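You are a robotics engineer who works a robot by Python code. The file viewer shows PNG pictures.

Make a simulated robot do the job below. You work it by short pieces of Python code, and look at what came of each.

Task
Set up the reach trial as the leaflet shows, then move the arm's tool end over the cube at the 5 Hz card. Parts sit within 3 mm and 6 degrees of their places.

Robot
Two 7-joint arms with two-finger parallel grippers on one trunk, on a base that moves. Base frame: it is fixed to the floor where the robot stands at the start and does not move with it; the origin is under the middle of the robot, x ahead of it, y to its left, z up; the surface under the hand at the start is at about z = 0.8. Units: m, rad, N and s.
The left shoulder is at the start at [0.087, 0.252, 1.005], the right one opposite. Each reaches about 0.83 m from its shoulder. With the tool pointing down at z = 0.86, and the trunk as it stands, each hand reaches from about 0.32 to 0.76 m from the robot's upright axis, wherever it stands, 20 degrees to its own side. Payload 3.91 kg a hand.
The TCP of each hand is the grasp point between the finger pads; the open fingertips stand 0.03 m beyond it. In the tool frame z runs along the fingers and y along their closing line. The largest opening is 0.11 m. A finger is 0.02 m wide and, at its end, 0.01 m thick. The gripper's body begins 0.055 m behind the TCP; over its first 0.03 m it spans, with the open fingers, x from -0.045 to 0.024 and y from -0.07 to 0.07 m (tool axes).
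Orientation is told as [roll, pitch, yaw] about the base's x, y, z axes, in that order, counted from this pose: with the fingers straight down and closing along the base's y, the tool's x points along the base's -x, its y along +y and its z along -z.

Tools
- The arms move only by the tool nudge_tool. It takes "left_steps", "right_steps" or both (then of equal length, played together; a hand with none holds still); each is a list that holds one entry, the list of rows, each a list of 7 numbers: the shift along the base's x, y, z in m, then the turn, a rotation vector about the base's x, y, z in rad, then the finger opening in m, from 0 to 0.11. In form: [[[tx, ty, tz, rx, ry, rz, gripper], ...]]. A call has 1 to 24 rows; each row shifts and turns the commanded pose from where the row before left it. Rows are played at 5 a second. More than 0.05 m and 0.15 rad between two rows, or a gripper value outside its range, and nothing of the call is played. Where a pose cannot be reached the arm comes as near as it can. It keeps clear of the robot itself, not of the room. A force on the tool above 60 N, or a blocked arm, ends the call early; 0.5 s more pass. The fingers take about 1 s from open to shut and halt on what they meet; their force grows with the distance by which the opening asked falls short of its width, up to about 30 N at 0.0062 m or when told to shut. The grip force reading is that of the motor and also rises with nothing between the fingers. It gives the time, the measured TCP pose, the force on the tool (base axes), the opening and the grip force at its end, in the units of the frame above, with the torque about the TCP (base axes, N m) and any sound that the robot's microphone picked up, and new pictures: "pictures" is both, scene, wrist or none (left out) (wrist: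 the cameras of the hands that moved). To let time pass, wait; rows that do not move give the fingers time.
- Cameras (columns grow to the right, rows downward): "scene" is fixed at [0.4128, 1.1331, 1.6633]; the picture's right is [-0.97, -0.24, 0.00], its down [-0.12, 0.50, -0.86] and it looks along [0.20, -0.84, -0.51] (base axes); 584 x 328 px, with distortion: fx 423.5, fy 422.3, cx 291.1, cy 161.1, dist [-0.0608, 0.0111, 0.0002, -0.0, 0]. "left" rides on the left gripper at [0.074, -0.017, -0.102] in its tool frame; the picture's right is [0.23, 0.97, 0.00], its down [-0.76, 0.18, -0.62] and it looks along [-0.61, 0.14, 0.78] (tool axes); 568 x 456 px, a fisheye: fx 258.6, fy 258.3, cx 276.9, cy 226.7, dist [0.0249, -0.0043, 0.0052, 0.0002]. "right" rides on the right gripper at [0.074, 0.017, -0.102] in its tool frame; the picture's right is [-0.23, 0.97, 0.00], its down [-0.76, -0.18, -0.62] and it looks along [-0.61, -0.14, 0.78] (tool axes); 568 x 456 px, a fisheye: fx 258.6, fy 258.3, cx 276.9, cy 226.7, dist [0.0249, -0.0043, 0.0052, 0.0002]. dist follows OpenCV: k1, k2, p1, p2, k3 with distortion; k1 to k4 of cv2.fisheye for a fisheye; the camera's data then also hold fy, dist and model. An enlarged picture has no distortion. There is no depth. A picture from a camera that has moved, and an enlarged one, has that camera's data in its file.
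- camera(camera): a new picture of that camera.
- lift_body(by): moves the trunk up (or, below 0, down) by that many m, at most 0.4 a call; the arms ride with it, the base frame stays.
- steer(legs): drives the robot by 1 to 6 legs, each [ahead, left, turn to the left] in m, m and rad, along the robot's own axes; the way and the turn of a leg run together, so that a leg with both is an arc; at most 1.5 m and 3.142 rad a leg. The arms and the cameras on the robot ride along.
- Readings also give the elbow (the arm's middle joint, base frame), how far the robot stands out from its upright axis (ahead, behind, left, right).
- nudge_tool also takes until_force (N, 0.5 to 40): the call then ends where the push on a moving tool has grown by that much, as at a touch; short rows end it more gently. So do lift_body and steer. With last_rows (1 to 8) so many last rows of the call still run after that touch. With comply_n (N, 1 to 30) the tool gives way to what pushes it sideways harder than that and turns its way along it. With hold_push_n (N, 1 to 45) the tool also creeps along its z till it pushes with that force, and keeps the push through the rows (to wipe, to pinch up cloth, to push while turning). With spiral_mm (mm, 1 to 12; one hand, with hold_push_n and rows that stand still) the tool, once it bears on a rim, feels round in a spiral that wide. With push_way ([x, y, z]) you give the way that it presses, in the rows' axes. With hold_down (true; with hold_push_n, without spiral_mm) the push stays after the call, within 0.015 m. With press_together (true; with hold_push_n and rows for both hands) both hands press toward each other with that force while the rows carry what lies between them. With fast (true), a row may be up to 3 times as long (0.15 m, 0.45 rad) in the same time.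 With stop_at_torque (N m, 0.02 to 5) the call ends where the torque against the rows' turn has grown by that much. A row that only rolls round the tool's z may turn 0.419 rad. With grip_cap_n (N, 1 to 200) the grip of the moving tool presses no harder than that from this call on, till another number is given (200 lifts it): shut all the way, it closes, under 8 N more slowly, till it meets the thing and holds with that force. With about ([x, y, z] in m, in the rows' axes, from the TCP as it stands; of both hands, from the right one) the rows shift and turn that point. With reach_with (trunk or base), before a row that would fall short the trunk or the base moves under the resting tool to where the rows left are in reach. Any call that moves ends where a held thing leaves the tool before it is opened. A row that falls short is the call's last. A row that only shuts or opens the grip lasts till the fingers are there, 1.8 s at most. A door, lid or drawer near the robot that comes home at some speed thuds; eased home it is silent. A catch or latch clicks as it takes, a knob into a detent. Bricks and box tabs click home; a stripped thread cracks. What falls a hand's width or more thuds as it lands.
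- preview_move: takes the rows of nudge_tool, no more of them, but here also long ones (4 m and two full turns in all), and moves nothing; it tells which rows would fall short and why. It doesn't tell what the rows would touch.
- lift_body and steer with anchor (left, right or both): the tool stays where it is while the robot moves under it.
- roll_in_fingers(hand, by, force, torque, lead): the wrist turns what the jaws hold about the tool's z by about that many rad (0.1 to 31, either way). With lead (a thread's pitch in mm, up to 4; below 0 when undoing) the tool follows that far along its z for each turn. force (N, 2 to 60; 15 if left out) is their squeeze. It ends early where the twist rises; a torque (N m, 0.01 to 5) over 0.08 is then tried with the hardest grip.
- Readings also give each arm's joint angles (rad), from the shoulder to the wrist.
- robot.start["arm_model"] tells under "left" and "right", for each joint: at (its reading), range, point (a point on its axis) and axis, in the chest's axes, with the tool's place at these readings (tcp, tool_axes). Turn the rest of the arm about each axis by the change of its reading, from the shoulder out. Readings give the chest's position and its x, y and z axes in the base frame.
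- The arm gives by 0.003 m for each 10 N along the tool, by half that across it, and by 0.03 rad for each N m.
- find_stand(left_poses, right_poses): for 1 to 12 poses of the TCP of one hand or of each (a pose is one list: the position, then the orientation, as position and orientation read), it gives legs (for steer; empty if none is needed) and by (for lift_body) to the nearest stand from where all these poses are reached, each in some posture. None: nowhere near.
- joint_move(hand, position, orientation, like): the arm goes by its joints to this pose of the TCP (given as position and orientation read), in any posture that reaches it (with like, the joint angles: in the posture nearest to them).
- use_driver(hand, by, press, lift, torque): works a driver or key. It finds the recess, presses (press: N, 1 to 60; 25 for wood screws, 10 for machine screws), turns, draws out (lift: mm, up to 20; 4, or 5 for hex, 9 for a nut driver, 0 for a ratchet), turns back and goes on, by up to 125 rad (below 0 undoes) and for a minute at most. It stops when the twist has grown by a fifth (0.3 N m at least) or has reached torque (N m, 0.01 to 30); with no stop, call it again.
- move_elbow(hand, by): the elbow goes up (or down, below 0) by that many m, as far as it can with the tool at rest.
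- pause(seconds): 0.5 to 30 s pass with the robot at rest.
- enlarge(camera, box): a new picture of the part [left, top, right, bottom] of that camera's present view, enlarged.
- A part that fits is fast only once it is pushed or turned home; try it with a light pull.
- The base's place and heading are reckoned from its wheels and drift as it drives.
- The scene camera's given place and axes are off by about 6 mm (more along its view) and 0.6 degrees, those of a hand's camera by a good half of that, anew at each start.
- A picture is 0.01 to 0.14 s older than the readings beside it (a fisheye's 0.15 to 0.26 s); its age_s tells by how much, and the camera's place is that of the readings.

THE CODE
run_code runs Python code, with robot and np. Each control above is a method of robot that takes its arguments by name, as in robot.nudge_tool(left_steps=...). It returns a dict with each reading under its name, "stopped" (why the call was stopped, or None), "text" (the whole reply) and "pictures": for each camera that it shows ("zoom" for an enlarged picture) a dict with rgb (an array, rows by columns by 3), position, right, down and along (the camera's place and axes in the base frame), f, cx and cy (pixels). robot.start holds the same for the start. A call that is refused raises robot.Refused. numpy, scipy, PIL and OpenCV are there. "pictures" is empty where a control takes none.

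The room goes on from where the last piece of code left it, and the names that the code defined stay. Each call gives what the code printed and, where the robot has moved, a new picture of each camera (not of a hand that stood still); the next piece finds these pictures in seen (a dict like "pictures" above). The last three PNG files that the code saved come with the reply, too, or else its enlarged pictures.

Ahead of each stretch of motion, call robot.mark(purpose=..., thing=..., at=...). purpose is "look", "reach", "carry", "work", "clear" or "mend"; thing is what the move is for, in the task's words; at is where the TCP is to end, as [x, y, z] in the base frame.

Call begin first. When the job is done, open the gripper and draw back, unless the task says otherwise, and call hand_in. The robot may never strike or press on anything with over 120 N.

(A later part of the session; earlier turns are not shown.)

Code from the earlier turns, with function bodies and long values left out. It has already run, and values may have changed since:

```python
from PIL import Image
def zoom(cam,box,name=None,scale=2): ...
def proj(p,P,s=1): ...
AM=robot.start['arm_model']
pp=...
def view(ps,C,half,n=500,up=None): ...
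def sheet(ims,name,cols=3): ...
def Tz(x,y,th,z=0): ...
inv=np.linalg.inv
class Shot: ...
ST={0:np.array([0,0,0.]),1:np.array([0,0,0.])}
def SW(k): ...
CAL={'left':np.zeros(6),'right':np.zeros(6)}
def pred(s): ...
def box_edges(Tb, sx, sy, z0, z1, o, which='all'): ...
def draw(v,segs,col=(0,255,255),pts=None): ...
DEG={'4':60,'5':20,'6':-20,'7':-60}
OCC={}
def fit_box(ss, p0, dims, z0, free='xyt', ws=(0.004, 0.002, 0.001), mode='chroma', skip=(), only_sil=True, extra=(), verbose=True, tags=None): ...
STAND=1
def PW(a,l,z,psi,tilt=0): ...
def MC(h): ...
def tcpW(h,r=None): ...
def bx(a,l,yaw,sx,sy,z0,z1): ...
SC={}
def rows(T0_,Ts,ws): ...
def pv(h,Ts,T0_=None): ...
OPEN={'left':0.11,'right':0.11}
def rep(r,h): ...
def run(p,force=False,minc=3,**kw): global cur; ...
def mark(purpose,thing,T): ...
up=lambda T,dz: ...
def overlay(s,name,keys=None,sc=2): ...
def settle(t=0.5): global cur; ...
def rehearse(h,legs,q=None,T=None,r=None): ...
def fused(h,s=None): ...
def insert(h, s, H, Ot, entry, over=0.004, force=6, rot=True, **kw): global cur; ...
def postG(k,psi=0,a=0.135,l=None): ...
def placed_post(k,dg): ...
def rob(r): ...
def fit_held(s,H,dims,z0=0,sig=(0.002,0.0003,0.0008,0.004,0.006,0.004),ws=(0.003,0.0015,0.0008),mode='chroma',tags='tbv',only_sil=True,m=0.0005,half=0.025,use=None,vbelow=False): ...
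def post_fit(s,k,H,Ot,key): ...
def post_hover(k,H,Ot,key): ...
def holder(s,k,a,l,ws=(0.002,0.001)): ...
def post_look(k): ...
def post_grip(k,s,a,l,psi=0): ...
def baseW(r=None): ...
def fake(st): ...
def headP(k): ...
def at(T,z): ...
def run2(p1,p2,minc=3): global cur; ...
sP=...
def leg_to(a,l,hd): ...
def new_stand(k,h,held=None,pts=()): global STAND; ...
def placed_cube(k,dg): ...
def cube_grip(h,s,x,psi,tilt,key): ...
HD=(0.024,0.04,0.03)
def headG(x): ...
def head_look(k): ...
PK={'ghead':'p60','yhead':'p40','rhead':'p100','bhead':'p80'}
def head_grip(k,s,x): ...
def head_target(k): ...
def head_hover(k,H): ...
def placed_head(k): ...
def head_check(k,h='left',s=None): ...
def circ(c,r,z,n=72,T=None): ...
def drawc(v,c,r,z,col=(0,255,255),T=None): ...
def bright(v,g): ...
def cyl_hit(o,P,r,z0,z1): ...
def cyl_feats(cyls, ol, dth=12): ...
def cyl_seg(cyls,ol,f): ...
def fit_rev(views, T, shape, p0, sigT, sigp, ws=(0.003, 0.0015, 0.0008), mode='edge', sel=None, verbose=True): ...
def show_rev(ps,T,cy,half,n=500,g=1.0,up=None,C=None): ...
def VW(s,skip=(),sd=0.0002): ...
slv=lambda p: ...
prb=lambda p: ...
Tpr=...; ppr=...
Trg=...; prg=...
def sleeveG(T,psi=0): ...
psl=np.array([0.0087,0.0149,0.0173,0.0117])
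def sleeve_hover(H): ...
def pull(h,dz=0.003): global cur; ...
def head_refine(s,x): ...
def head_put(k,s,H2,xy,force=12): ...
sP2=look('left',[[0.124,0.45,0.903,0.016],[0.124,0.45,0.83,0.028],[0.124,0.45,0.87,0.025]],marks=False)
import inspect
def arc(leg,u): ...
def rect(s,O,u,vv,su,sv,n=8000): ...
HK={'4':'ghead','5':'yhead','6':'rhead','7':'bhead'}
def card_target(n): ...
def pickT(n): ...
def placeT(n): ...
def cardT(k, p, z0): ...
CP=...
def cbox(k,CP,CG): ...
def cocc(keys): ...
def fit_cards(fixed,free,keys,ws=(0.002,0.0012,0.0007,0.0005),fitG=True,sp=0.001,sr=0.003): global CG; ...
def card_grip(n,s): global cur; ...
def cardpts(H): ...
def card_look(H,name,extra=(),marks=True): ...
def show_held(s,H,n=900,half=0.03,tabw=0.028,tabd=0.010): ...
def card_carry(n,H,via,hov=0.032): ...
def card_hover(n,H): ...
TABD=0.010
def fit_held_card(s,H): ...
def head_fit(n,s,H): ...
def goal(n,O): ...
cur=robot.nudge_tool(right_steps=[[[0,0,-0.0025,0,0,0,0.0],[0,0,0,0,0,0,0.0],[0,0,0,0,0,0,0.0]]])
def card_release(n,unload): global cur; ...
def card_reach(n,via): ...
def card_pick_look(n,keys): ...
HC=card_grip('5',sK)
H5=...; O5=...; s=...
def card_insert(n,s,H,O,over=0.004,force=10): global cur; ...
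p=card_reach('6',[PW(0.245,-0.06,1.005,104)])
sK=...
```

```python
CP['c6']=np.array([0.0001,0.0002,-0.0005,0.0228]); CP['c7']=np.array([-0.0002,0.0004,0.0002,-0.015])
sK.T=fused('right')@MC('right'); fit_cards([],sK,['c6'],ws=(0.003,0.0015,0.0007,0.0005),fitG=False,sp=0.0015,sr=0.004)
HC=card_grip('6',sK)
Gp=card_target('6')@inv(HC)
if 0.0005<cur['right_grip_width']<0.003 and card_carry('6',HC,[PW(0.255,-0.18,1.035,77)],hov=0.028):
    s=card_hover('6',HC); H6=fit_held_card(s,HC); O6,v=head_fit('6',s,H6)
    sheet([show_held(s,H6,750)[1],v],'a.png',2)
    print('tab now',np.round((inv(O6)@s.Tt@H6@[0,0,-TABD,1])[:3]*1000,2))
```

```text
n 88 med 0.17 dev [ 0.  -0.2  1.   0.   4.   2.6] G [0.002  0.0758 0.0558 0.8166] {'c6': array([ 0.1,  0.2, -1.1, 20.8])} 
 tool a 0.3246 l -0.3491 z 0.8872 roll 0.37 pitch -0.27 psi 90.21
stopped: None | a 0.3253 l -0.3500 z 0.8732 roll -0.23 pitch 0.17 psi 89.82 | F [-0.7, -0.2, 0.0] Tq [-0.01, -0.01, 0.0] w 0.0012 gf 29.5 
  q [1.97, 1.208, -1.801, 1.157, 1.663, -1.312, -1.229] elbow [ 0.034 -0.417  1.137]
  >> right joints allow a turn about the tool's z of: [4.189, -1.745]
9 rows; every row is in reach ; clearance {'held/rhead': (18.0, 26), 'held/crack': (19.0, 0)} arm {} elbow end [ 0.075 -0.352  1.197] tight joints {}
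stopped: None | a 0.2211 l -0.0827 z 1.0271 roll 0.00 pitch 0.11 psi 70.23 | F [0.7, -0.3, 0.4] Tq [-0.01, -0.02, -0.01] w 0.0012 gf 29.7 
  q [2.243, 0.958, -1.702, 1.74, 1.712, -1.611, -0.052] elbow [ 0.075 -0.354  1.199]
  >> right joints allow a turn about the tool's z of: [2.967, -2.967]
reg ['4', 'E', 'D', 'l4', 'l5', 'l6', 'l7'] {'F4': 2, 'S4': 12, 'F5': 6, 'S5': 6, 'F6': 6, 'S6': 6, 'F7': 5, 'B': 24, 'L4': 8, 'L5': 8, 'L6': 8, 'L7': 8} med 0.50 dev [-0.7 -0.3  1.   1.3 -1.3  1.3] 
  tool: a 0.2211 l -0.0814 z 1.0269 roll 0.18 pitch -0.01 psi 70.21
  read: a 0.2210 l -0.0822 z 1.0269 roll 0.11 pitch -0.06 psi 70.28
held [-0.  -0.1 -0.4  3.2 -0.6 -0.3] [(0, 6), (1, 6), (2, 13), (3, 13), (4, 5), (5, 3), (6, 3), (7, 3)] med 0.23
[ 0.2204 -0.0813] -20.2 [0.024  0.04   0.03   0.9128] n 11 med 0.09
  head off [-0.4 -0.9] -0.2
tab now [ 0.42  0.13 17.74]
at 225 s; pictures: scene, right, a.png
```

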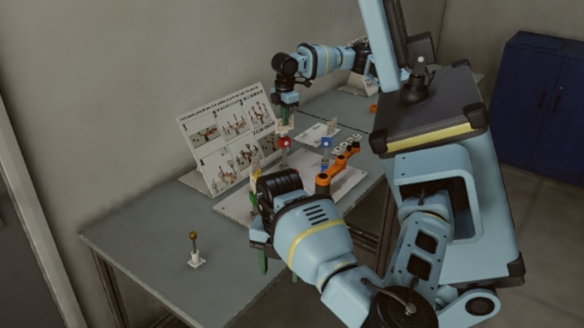

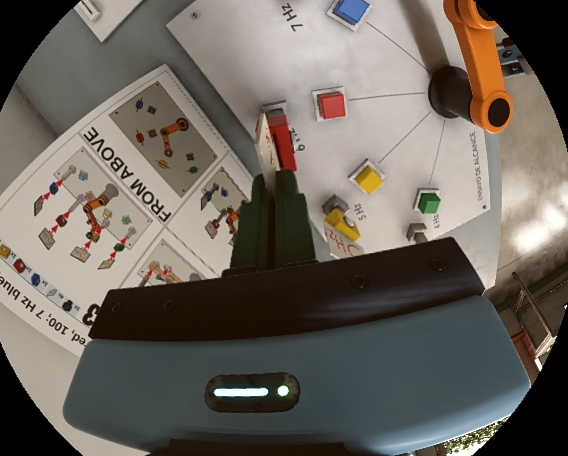

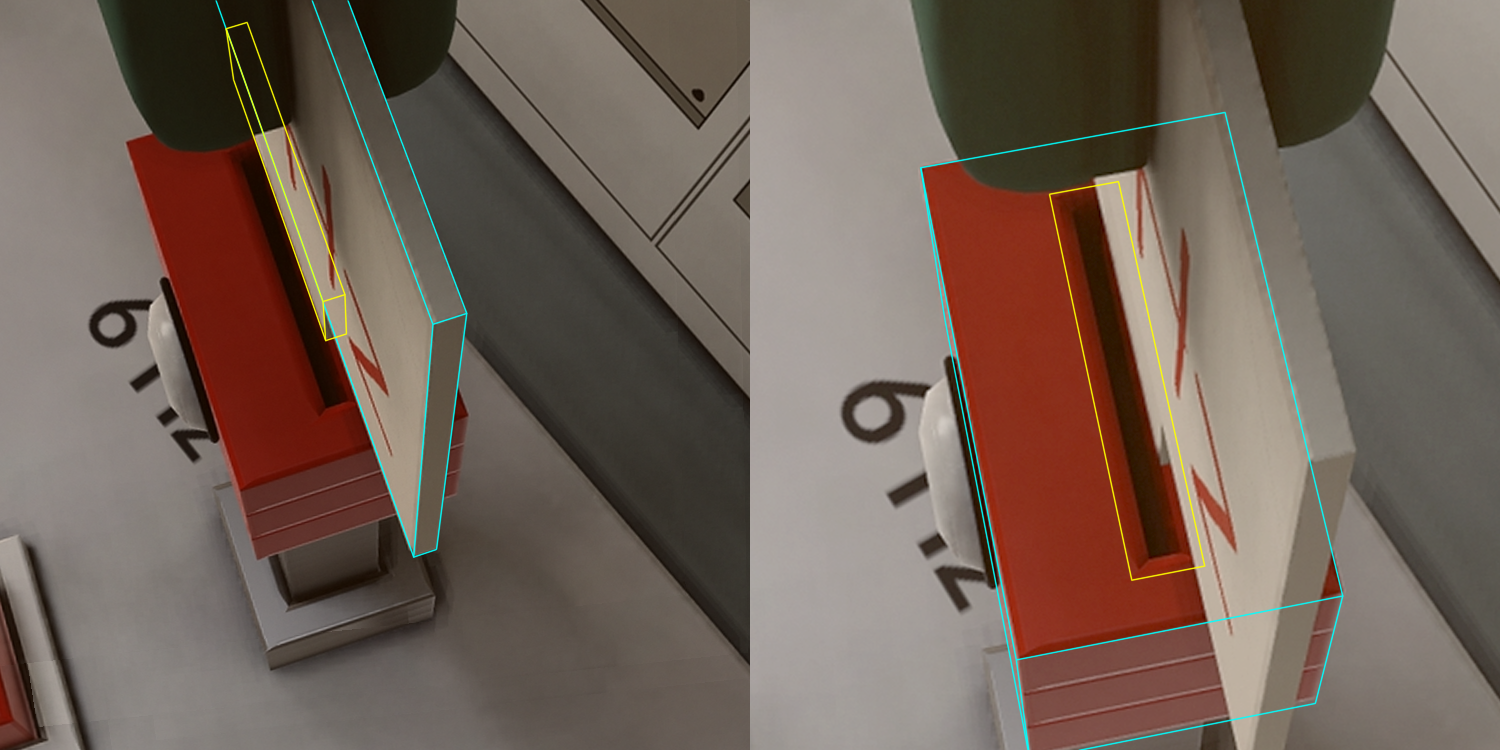

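```python
Og,e=card_insert('6',s,H6,O6)
```

```text
stopped: stopped in row 9 (right hand): the force on the tool changed by as much as was asked; the commanded pose now lies on the row's line, as far along as the tool got | a 0.2203 l -0.0795 z 0.9983 roll -0.34 pitch 0.29 psi 69.88 | F [-0.9, 0.1, 1.4] Tq [0.01, 0.0, -0.01] w 0.0012 gf 30.3 
  q [2.19, 0.958, -1.71, 1.756, 1.667, -1.566, -0.031] elbow [ 0.078 -0.353  1.19 ]
  >> right joints allow a turn about the tool's z of: [2.967, -2.967]
  >> stopped in row 9 (right hand): the force on the tool changed by as much as was asked; the commanded pose now lies on the row's line, as far along as the tool got
reg ['E', 'D', 'l4', 'l5'] {'F4': 2, 'S4': 8, 'F5': 6, 'S5': 8, 'F6': 6, 'S6': 4, 'F7': 6, 'B': 21, 'L4': 8, 'L5': 8, 'L6': 8, 'L7': 8} med 0.48 dev [-0.3  0.8  0.1  0.7 -0.   1. ] 
  tool: a 0.2209 l -0.0798 z 0.9994 roll -0.27 pitch 0.32 psi 69.73
  read: a 0.2203 l -0.0795 z 0.9983 roll -0.34 pitch 0.29 psi 69.88
held [-0.1 -0.  -0.1 -0.8  1.4  1.2] [(0, 6), (1, 6), (2, 13), (3, 13), (4, 5), (5, 3), (6, 3), (7, 3)] med 0.22
card vs seat (mm) [0.02 0.95 0.16]
[ 0.2206 -0.0806] -18.7 [0.024  0.04   0.03   0.9128] n 10 med 0.25
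  head off [-0.3 -0.3] 1.3
at 228 s; pictures: scene, right, a.png
```

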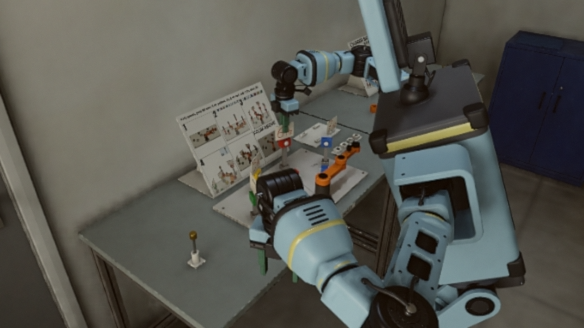

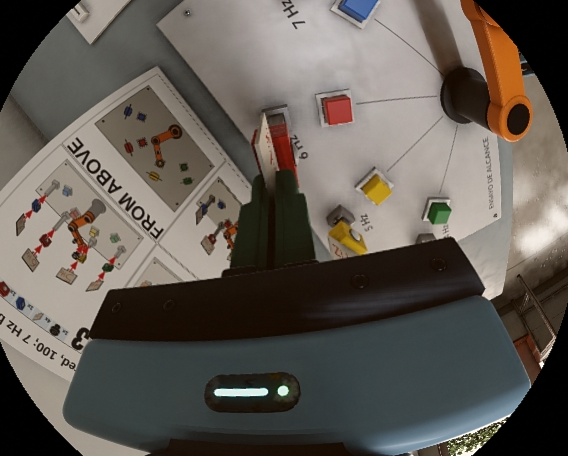

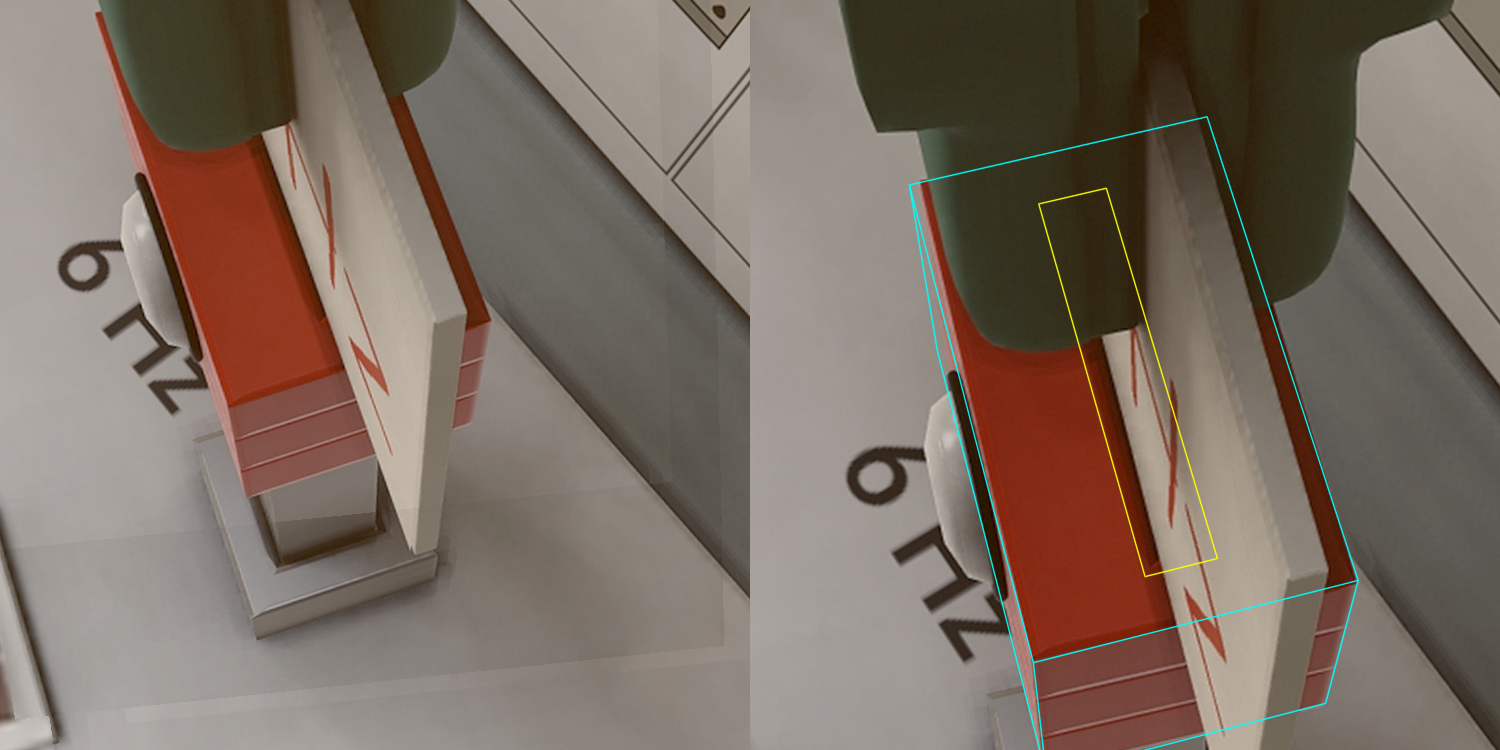

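```python
def card_release(n,unload):
    global cur
    O=card_target(n); mark('clear','%s Hz card'%n,up(tcpW('right'),0.05))
    cur=robot.nudge_tool(right_steps=[([[0,0,unload,0,0,0,0.0]] if unload else [])+[[0,0,0,0,0,0,0.03]]]); OPEN['right']=0.03; rep(cur,'right')
    SC['c'+n]=bx(O[0,3],O[1,3],DEG[n],0.005,0.076,O[2,3],O[2,3]+0.056); OCC['c'+n]=[SC['c'+n]]
card_release('6',0)
p=card_reach('7',[PW(0.22,-0.17,1.05,75)])
if run(p):
    settle(); sK=card_pick_look('7',['c7'])
```

```text
stopped: None | a 0.2201 l -0.0795 z 0.9980 roll -0.34 pitch 0.29 psi 69.88 | F [-0.5, 0.2, 0.5] Tq [0.02, -0.01, 0.04] w 0.0305 gf 0.2 
  q [2.189, 0.958, -1.71, 1.756, 1.665, -1.564, -0.03] elbow [ 0.077 -0.353  1.186]
  >> right joints allow a turn about the tool's z of: [2.967, -2.967]
12 rows; every row is in reach ; clearance {'fing/c6': (11.5, 0), 'fing/c7': (13.5, 33)} arm {} elbow end [-0.053 -0.488  1.147] tight joints {}
stopped: None | a 0.2470 l -0.4505 z 0.8876 roll -0.11 pitch 0.17 psi 89.99 | F [0.0, -0.2, -0.2] Tq [-0.01, -0.02, 0.0] w 0.0305 gf 0.1 
  q [1.906, 1.532, -1.712, 1.37, 1.613, -1.335, -1.34] elbow [-0.055 -0.488  1.146]
  >> right joints allow a turn about the tool's z of: [4.189, -1.571]
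fused a 0.2465 l -0.4505 z 0.8888 roll -0.05 pitch 0.15 psi 89.98
n 83 med 0.25 dev [ 0.1 -0.1  0.1 -3.   3.6  1.9] G [0.002  0.0758 0.0558 0.8166] {'c7': array([ -0.2,   0.4,   1.1, -13.2])} 
 tool a 0.2460 l -0.4500 z 0.8889 roll 0.14 pitch -0.06 psi 90.03
at 232 s; pictures: scene, right, a.png
```

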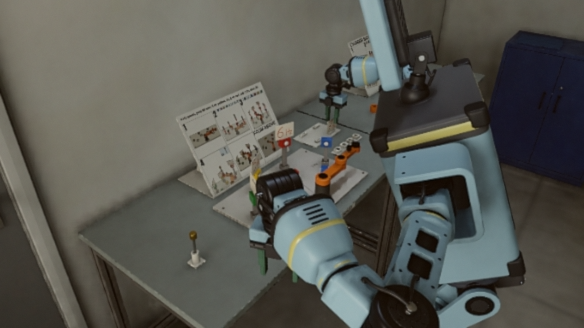

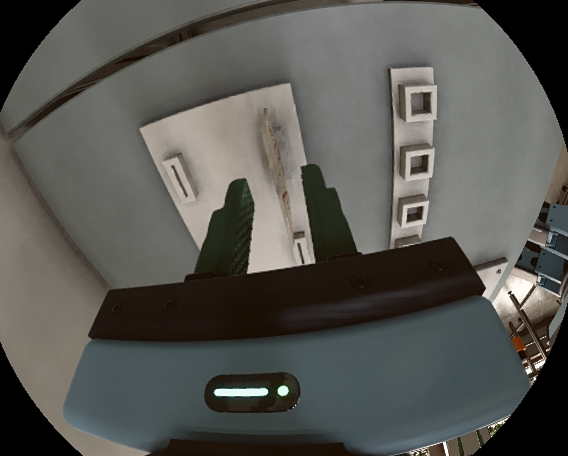

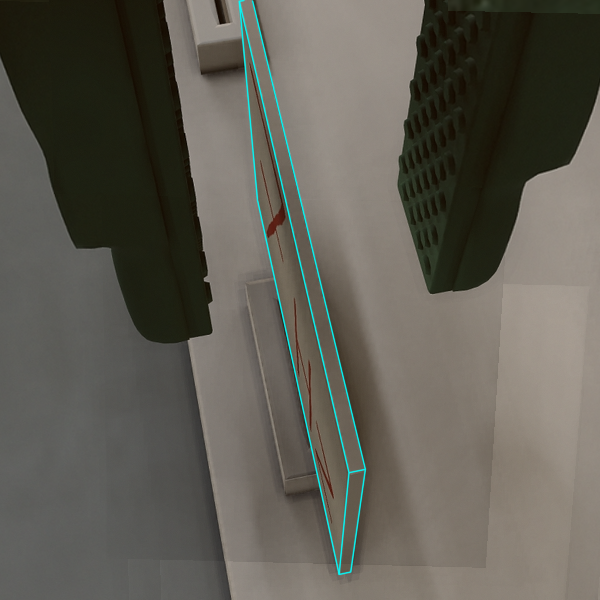

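```python
HC=card_grip('7',sK)
if 0.0005<cur['right_grip_width']<0.003 and card_carry('7',HC,[PW(0.155,-0.275,1.012,46)],hov=0.028):
    s=card_hover('7',HC); H7=fit_held_card(s,HC); O7,v=head_fit('7',s,H7)
    sheet([show_held(s,H7,750)[1],v],'a.png',2)
    print('tab now',np.round((inv(O7)@s.Tt@H7@[0,0,-TABD,1])[:3]*1000,2))
```

```text
stopped: None | a 0.2453 l -0.4500 z 0.8719 roll -0.17 pitch 0.17 psi 89.99 | F [1.5, -0.3, 0.2] Tq [0.01, -0.1, 0.01] w 0.0009 gf 29.8 
  q [1.873, 1.525, -1.728, 1.363, 1.623, -1.286, -1.34] elbow [-0.05  -0.488  1.143]
  >> right joints allow a turn about the tool's z of: [4.189, -1.571]
10 rows; every row is in reach ; clearance {'held/crack': (17.3, 0), 'held/bhead': (18.0, 29)} arm {} elbow end [-0.029 -0.473  1.164] tight joints {}
stopped: None | a 0.1169 l -0.2027 z 1.0061 roll 0.23 pitch -0.17 psi 29.83 | F [-1.2, 0.6, 1.4] Tq [0.04, 0.0, -0.02] w 0.0009 gf 29.8 
  q [2.011, 1.454, -1.454, 2.229, 1.649, -1.669, 0.658] elbow [-0.027 -0.476  1.163]
  >> right joints allow a turn about the tool's z of: [2.269, -3.665]
reg ['6', 'l4', 'l5', 'l6'] {'F4': 3, 'S4': 13, 'F5': 2, 'S5': 10, 'F6': 6, 'S6': 11, 'F7': 6, 'S7': 3, 'B': 33, 'L4': 7, 'L5': 8, 'L6': 8, 'L7': 8} med 0.40 dev [-0.2 -0.6 -0.1  0.4  2.9  1.2] 
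  tool: a 0.1153 l -0.2035 z 1.0064 roll 0.34 pitch -0.28 psi 29.85
  read: a 0.1170 l -0.2026 z 1.0063 roll 0.17 pitch -0.11 psi 29.95
held [-0.  -0.   0.  -3.9  2.2 -2.5] [(0, 6), (1, 6), (2, 13), (3, 13), (4, 5), (5, 3), (6, 3), (7, 3)] med 0.51
[ 0.1171 -0.2024] -60.5 [0.024  0.04   0.03   0.8928] n 10 med 0.10
  head off [-0.4  1.1] -0.5
tab now [-0.38 -1.91 17.62]
at 236 s; pictures: scene, right, a.png
```

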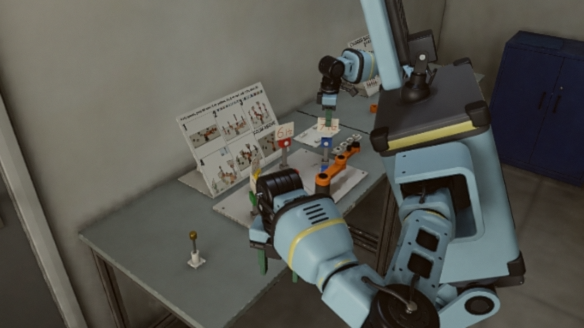

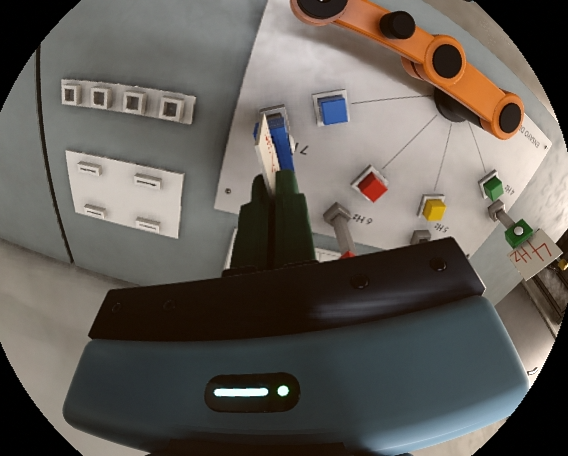

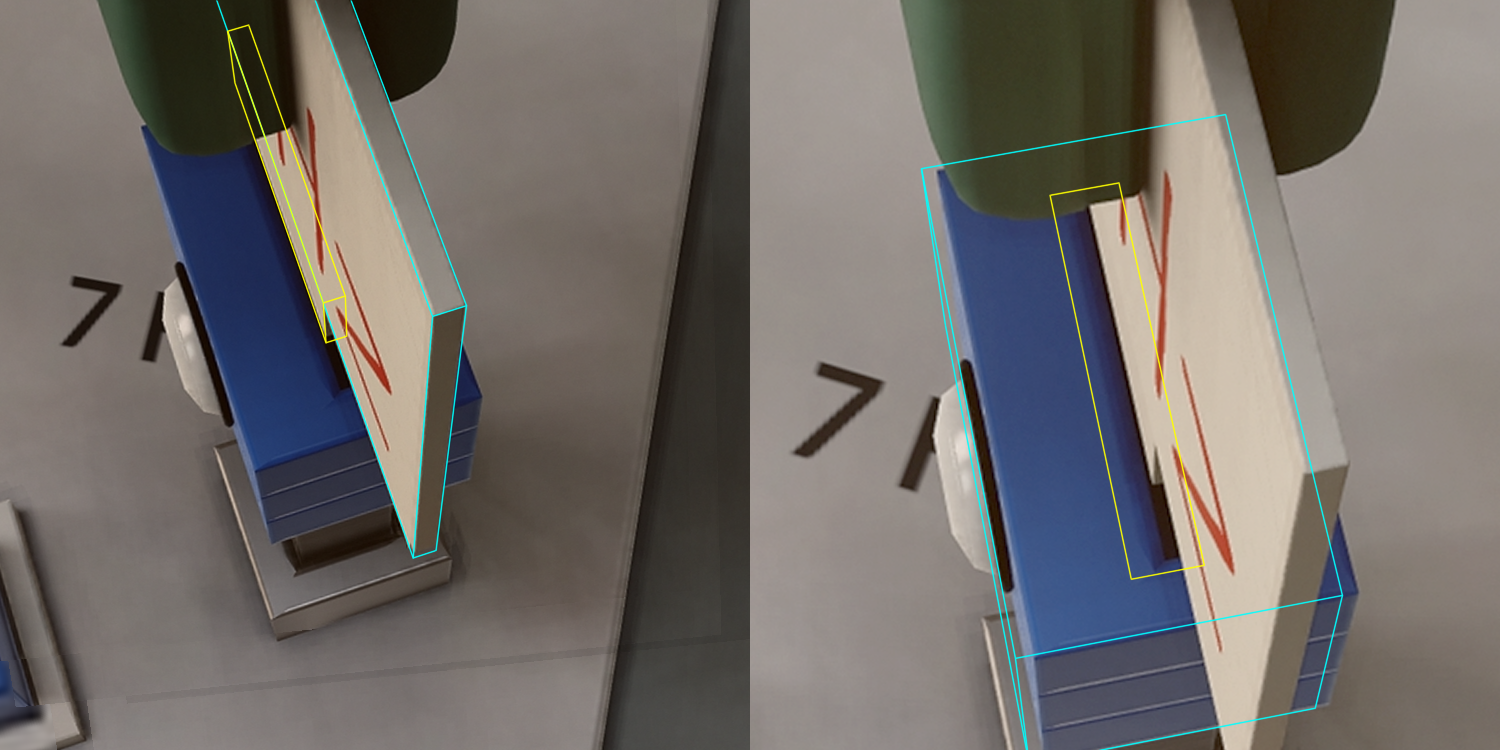

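```python
def head_fit(n,s,H,mode='chroma',ws=(0.001,0.0006,0.0004),free='xy'):
    k=HK[n]; Ot=head_target(k); ex=[(s.Tt@H,[-0.0018,-0.039,0],[0.0018,0.039,0.057]),(s.Tt@H,[-0.0018,-0.015,-0.011],[0.0018,0.015,0])]
    x,b=fit_box([s],(*Ot[:2,3],np.radians(DEG[n])),HD,Ot[2,3],free,ws=ws,mode=mode,only_sil=False,tags='t',skip=[k,PK[k]],extra=ex)
    print('  head off',np.round((x[:2]-Ot[:2,3])*1000,1),round(np.degrees(x[2])-DEG[n],1))
    O=Tz(x[0],x[1],x[2],Ot[2,3]+0.03)
    v=bright(view(s.ps(),O[:3,3],0.028,750,up=[0,0,1.]),1.4); draw(v,[(e[1],e[2]) for e in box_edges(*b,s.T[:3,3])]); draw(v,[(e[1],e[2]) for e in box_edges(O,0.0054,0.0316,-0.001,0,s.T[:3,3]) if e[0][0]=='t'],(255,255,0))
    return O,v['rgb']
O7,v=head_fit('7',s,H7); Image.fromarray(v).save('a.png')
print('tab now',np.round((inv(O7)@s.Tt@H7@[0,0,-TABD,1])[:3]*1000,2))
```

```text
[ 0.1173 -0.2034] -60.0 [0.024  0.04   0.03   0.8928] n 9 med 0.14
  head off [-0.2  0.1] 0.0
tab now [-1.36 -1.6  17.62]
at 236 s; pictures: a.png
```

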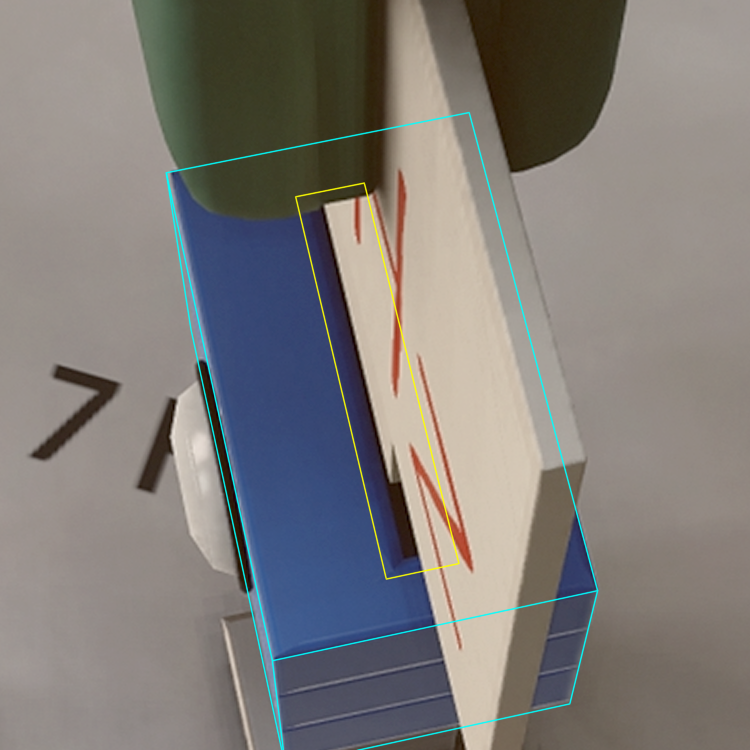

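```python
Og,e=card_insert('7',s,H7,O7)
```

```text
stopped: None | a 0.1180 l -0.2028 z 0.9770 roll -0.23 pitch -0.23 psi 30.35 | F [-0.7, -0.3, 6.4] Tq [0.02, 0.15, -0.03] w 0.0009 gf 30.3 
  q [1.948, 1.454, -1.485, 2.227, 1.58, -1.602, 0.641] elbow [-0.03  -0.478  1.158]
  >> right joints allow a turn about the tool's z of: [2.269, -3.665]
reg ['6', 'l4', 'l5', 'l6'] {'F4': 3, 'S4': 12, 'F5': 2, 'S5': 2, 'F6': 4, 'S6': 13, 'F7': 2, 'S7': 4, 'B': 26, 'L4': 7, 'L5': 8, 'L6': 8, 'L7': 8} med 0.47 dev [-0.9 -1.7  1.5 -1.3  1.4  2.4] 
  tool: a 0.1182 l -0.2039 z 0.9783 roll -0.15 pitch -0.31 psi 30.35
  read: a 0.1180 l -0.2028 z 0.9770 roll -0.23 pitch -0.23 psi 30.35
held [-0.1  0.2 -0.4  0.6  1.5  2. ] [(0, 6), (1, 6), (2, 13), (3, 13), (4, 5), (5, 3), (6, 3), (7, 3)] med 0.43
card vs seat (mm) [ 0.94  0.94 -0.85]
[ 0.1181 -0.2038] -60.0 [0.024  0.04   0.03   0.8928] n 7 med 0.15
  head off [ 0.6 -0.3] 0.0
at 238 s; pictures: scene, right, a.png
```

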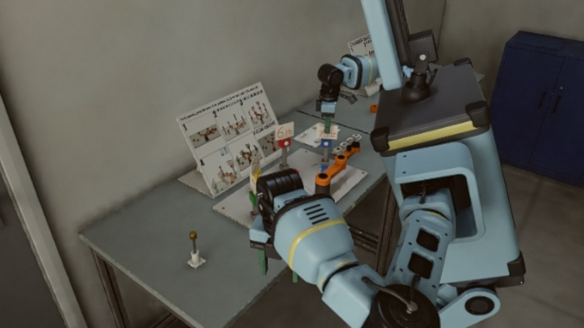

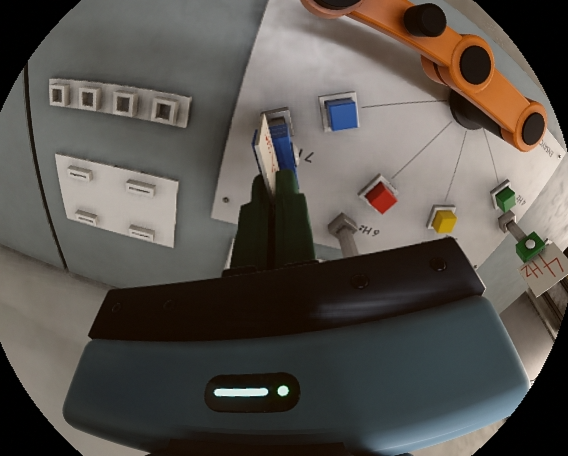

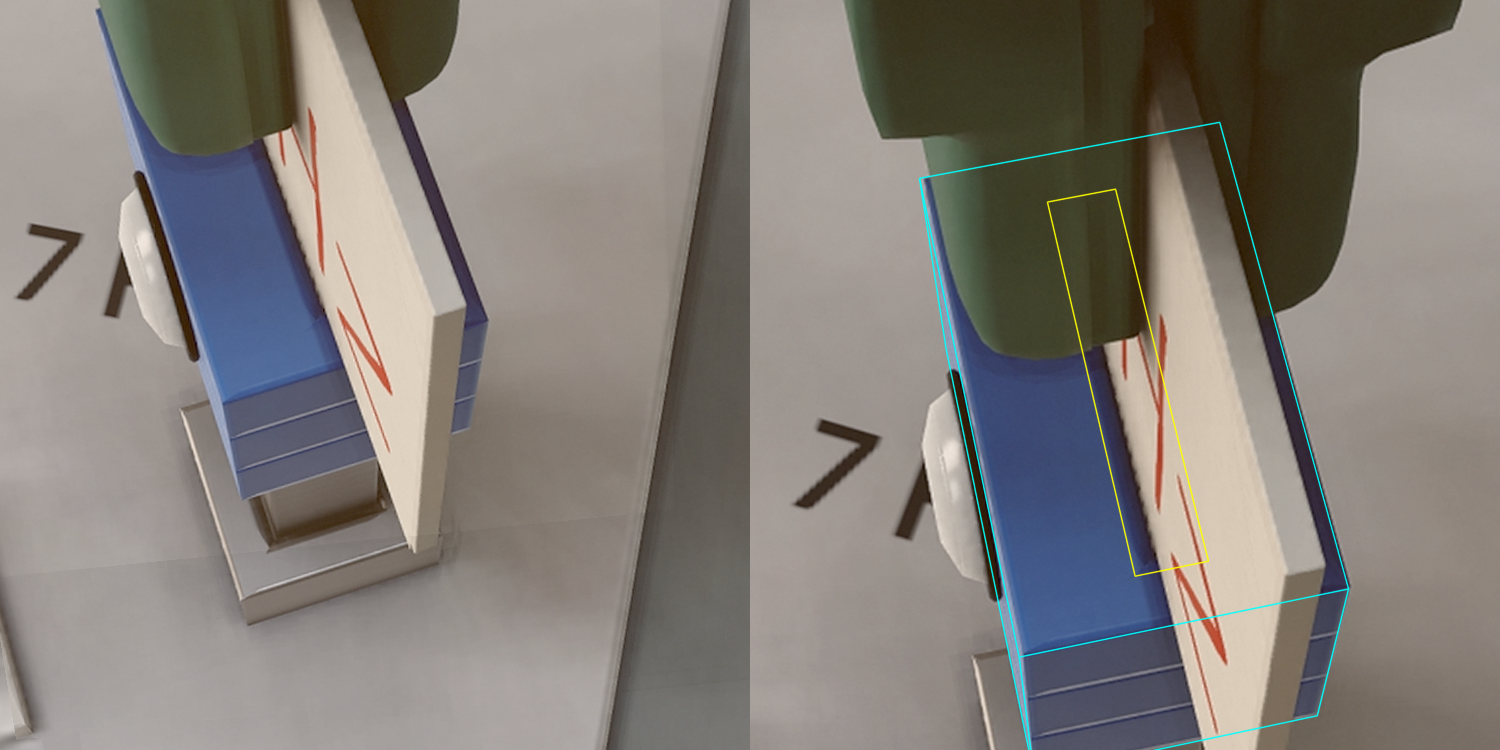

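```python
print(Tpr,ppr,Trg,prg,psl)
for psi in (20,40):
    G=PW(0.124,0.45,0.9265,psi); print(psi,pv('left',[up(G,0.06),G,up(G,0.06)]))
    rehearse('left',[('pick',[up(G,0.06),G]),('lift',[up(G,0.06),PW(0.02,0.25,1.09,-10)])])
print(AM['left']['range'])
```

```text
[[ 1.     -0.      0.      0.1236]
 [ 0.      1.      0.      0.4498]
 [-0.     -0.      1.      0.8008]
 [ 0.      0.      0.      1.    ]] [0.004  0.0091 0.0888 0.021 ] [[ 1.      0.      0.     -0.0003]
 [-0.      1.      0.     -0.2102]
 [-0.     -0.      1.      0.9288]
 [ 0.      0.      0.      1.    ]] [0.0178 0.018 ] [0.0087 0.0149 0.0173 0.0117]
20 every row is in reach
pick q [ 1.76  0.45 -1.24  1.14  1.28 -1.68  0.59] E [-0.181  0.494  1.093] {} {6: 0.13}
lift q [ 1.93  0.35 -1.12  1.77  1.59 -2.    0.84] E [-0.152  0.471  1.15 ] {} {6: 0.0}
40 every row is in reach
pick q [ 1.75  0.45 -1.23  1.14  1.27 -1.68  0.93] E [-0.181  0.493  1.092] {} {6: 0.13}
lift q [ 1.94  0.35 -1.12  1.77  1.6  -2.    0.84] E [-0.152  0.471  1.151] {} {6: 0.01}
[[-1.15192, 2.96706], [-0.40143, 2.56563], [-2.56563, 2.56563], [0.03491, 2.51327], [-2.86234, 2.86234], [-2.00713, 2.00713], [-3.00197, 3.00197]]
at 238 s; pictures: scene
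```

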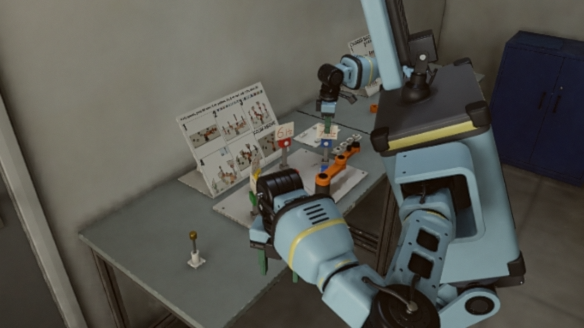

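```python
import types
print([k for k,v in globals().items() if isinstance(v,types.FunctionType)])
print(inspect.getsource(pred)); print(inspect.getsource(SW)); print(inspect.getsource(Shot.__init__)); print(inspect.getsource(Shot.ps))
ps=robot.camera(camera='scene')['pictures']['scene']
uv=proj(ps,(inv(SW(STAND))@np.array([0.124,0.45,0.86,1]))[:3])[0]; print(uv)
z=zoom('scene',[int(uv[0]-48),int(uv[1]-27),int(uv[0]+48),int(uv[1]+27)],'a.png',2)
v=view(sP.ps(),[0.124,0.45,0.86],0.07,800,up=[0,0,1.]); v2=view(sP2.ps(),[0.124,0.45,0.86],0.07,800,up=[0,0,1.]); sheet([v,v2],'b.png',2)
```

```text
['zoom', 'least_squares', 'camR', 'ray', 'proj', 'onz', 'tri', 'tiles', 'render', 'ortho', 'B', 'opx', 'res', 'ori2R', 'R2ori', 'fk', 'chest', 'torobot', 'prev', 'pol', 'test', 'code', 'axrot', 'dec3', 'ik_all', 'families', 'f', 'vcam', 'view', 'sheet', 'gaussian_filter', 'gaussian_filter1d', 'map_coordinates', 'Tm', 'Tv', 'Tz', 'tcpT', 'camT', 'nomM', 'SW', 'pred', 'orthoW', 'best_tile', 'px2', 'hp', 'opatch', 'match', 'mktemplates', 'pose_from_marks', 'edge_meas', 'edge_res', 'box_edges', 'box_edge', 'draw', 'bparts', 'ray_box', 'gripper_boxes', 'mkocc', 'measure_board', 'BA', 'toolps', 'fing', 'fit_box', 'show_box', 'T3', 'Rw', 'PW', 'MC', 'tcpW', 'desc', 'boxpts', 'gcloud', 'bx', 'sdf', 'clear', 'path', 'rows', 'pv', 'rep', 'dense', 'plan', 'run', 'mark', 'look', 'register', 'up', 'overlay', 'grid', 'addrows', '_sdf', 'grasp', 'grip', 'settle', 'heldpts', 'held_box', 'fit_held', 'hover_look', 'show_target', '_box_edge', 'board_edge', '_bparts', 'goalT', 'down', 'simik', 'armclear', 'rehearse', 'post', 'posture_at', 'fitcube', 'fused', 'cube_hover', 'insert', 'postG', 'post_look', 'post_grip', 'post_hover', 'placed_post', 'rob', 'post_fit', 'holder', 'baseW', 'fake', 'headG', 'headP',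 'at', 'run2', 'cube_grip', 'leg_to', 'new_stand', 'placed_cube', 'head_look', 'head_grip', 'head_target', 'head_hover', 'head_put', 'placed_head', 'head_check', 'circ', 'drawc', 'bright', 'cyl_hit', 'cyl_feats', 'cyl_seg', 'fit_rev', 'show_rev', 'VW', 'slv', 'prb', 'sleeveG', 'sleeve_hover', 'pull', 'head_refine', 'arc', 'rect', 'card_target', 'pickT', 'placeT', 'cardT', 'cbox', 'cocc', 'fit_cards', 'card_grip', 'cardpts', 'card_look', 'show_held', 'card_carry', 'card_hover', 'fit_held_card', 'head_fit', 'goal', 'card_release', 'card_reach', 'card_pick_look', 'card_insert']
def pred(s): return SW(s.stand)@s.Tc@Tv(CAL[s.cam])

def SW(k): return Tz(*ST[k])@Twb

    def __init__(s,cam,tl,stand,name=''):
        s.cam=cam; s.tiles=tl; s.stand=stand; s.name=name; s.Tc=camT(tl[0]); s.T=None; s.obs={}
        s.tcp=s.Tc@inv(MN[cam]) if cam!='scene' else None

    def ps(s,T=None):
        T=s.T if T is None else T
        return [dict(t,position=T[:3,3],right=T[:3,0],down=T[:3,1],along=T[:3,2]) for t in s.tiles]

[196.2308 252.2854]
at 238 s; pictures: a.png, b.png
```

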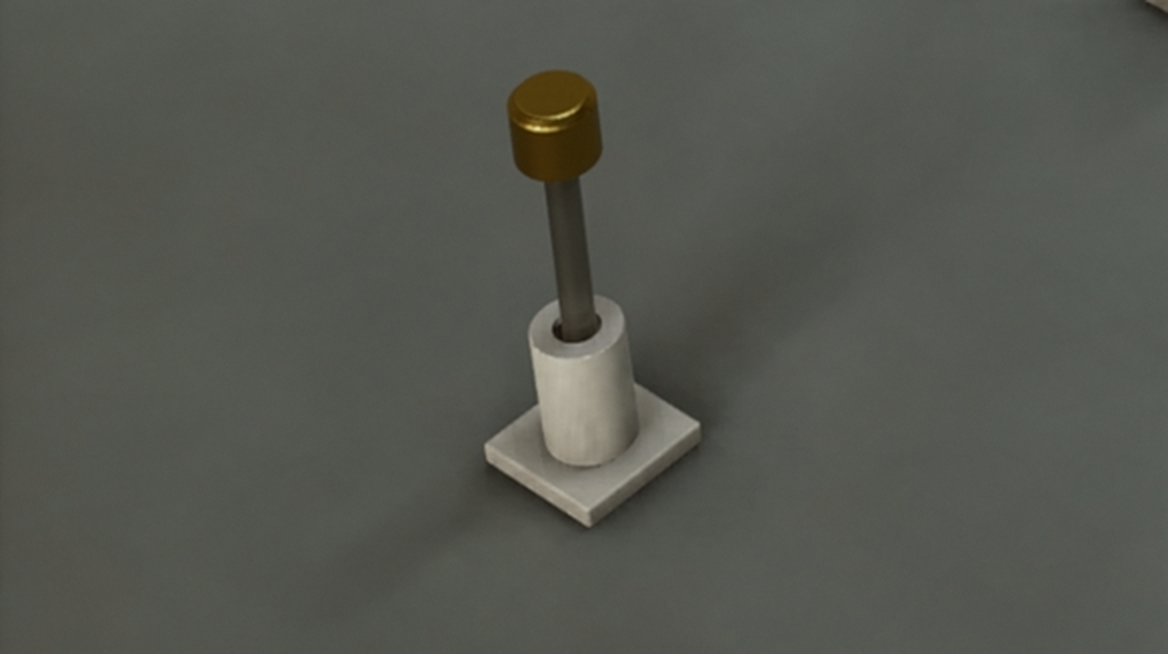

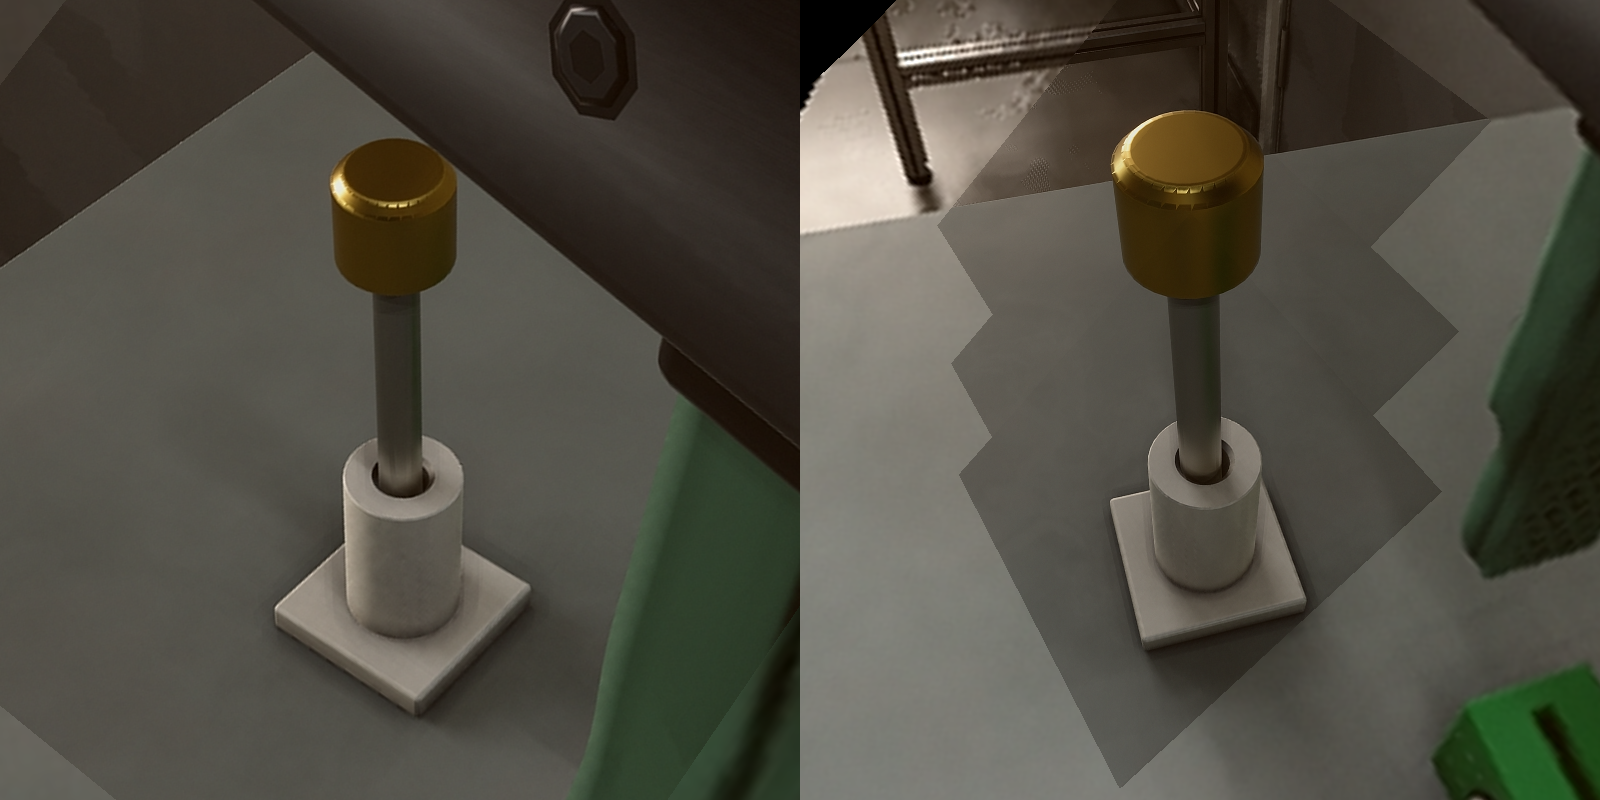

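```python
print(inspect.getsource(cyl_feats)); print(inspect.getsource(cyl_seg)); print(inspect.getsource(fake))
sS=Shot('scene',[ps,z],0,'scene_probe'); sS.T=pred(sS)
prb2=lambda p:[(p[0],-0.048,0.0),(p[1],0.0,p[2])]
Tp0=Tz(0.1236,0.4498,0,0.8905)
selp=lambda f:not(f[0]==0 and f[1]!='s')
Tp,pp=fit_rev([VW(sP),VW(sP2),VW(sS)],Tp0,prb2,[0.004,0.0098,0.017],[0.002,0.002,0.003,0.03,0.03,0],[0.0003,0.001,0.003],ws=(0.002,0.001,0.0006))
sheet([show_rev(x.ps(),Tp,prb2(pp),0.04,600,g=1.4,up=[0,0,1.]) for x in (sP,sP2,sS)],'a.png',3)
```

```text
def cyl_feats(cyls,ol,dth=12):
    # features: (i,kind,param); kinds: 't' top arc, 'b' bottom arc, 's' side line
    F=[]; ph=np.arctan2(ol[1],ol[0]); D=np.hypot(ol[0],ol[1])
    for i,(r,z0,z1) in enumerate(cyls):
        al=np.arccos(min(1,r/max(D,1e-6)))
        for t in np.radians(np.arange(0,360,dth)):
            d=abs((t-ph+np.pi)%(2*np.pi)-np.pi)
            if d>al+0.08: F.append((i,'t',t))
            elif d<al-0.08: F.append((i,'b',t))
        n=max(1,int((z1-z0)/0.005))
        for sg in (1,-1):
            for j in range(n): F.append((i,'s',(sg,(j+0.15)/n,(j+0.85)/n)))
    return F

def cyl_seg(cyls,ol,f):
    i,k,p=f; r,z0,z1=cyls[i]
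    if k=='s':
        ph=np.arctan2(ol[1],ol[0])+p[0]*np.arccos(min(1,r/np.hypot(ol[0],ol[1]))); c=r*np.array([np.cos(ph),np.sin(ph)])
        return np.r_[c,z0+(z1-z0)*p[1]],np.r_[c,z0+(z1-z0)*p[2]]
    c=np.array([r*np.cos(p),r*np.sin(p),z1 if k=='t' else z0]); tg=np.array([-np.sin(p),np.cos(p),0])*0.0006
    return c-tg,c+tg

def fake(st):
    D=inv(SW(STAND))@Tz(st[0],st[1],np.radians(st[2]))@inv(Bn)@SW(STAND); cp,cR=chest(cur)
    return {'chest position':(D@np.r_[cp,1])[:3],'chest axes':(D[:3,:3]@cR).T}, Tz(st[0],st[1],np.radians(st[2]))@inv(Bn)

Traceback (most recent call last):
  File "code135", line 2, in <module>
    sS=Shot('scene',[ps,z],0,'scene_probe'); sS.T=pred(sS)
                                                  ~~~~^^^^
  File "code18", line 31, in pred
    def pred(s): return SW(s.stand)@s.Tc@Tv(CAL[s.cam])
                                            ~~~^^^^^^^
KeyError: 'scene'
at 238 s; pictures: none, as the robot has not moved
```

```python
sh={k:v for k,v in globals().items() if isinstance(v,Shot)}
print({k:(v.cam,v.stand,v.name) for k,v in sh.items()})
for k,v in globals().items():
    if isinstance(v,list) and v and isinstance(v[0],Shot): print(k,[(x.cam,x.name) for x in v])
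print(CAL,ST)
```

```text
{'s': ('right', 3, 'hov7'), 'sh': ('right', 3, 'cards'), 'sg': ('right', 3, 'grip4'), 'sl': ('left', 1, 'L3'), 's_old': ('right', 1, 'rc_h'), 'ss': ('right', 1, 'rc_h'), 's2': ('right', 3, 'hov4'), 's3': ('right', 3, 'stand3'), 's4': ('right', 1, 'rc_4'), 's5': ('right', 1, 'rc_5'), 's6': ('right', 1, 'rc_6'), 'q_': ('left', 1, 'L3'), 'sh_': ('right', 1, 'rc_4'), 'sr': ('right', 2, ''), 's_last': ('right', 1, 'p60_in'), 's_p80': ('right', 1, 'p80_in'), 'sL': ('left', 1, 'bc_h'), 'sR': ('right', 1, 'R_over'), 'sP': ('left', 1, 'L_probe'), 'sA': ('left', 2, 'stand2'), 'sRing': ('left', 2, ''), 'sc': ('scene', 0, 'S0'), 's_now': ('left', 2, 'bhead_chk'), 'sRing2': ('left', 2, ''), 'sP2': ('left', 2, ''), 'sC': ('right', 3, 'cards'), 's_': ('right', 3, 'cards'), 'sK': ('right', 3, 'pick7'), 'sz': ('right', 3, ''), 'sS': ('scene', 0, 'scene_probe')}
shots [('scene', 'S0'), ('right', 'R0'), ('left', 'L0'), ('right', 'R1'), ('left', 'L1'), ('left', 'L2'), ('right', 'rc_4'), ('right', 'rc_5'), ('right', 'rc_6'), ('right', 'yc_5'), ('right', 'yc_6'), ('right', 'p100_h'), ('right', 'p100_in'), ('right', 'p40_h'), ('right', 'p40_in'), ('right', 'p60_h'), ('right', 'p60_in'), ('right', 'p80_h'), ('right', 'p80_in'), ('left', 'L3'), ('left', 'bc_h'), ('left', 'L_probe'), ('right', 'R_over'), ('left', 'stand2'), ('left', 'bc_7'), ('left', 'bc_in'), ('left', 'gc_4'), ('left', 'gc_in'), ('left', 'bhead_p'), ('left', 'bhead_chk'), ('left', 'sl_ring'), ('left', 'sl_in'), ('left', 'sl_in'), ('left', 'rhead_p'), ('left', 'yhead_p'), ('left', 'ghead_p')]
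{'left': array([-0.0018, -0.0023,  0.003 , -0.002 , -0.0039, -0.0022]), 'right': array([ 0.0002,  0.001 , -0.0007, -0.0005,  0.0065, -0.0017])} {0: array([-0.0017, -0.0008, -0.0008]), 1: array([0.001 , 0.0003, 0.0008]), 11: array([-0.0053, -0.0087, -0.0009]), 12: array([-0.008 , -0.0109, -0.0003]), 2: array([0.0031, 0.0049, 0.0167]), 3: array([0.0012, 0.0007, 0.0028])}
at 238 s; pictures: none, as the robot has not moved
```

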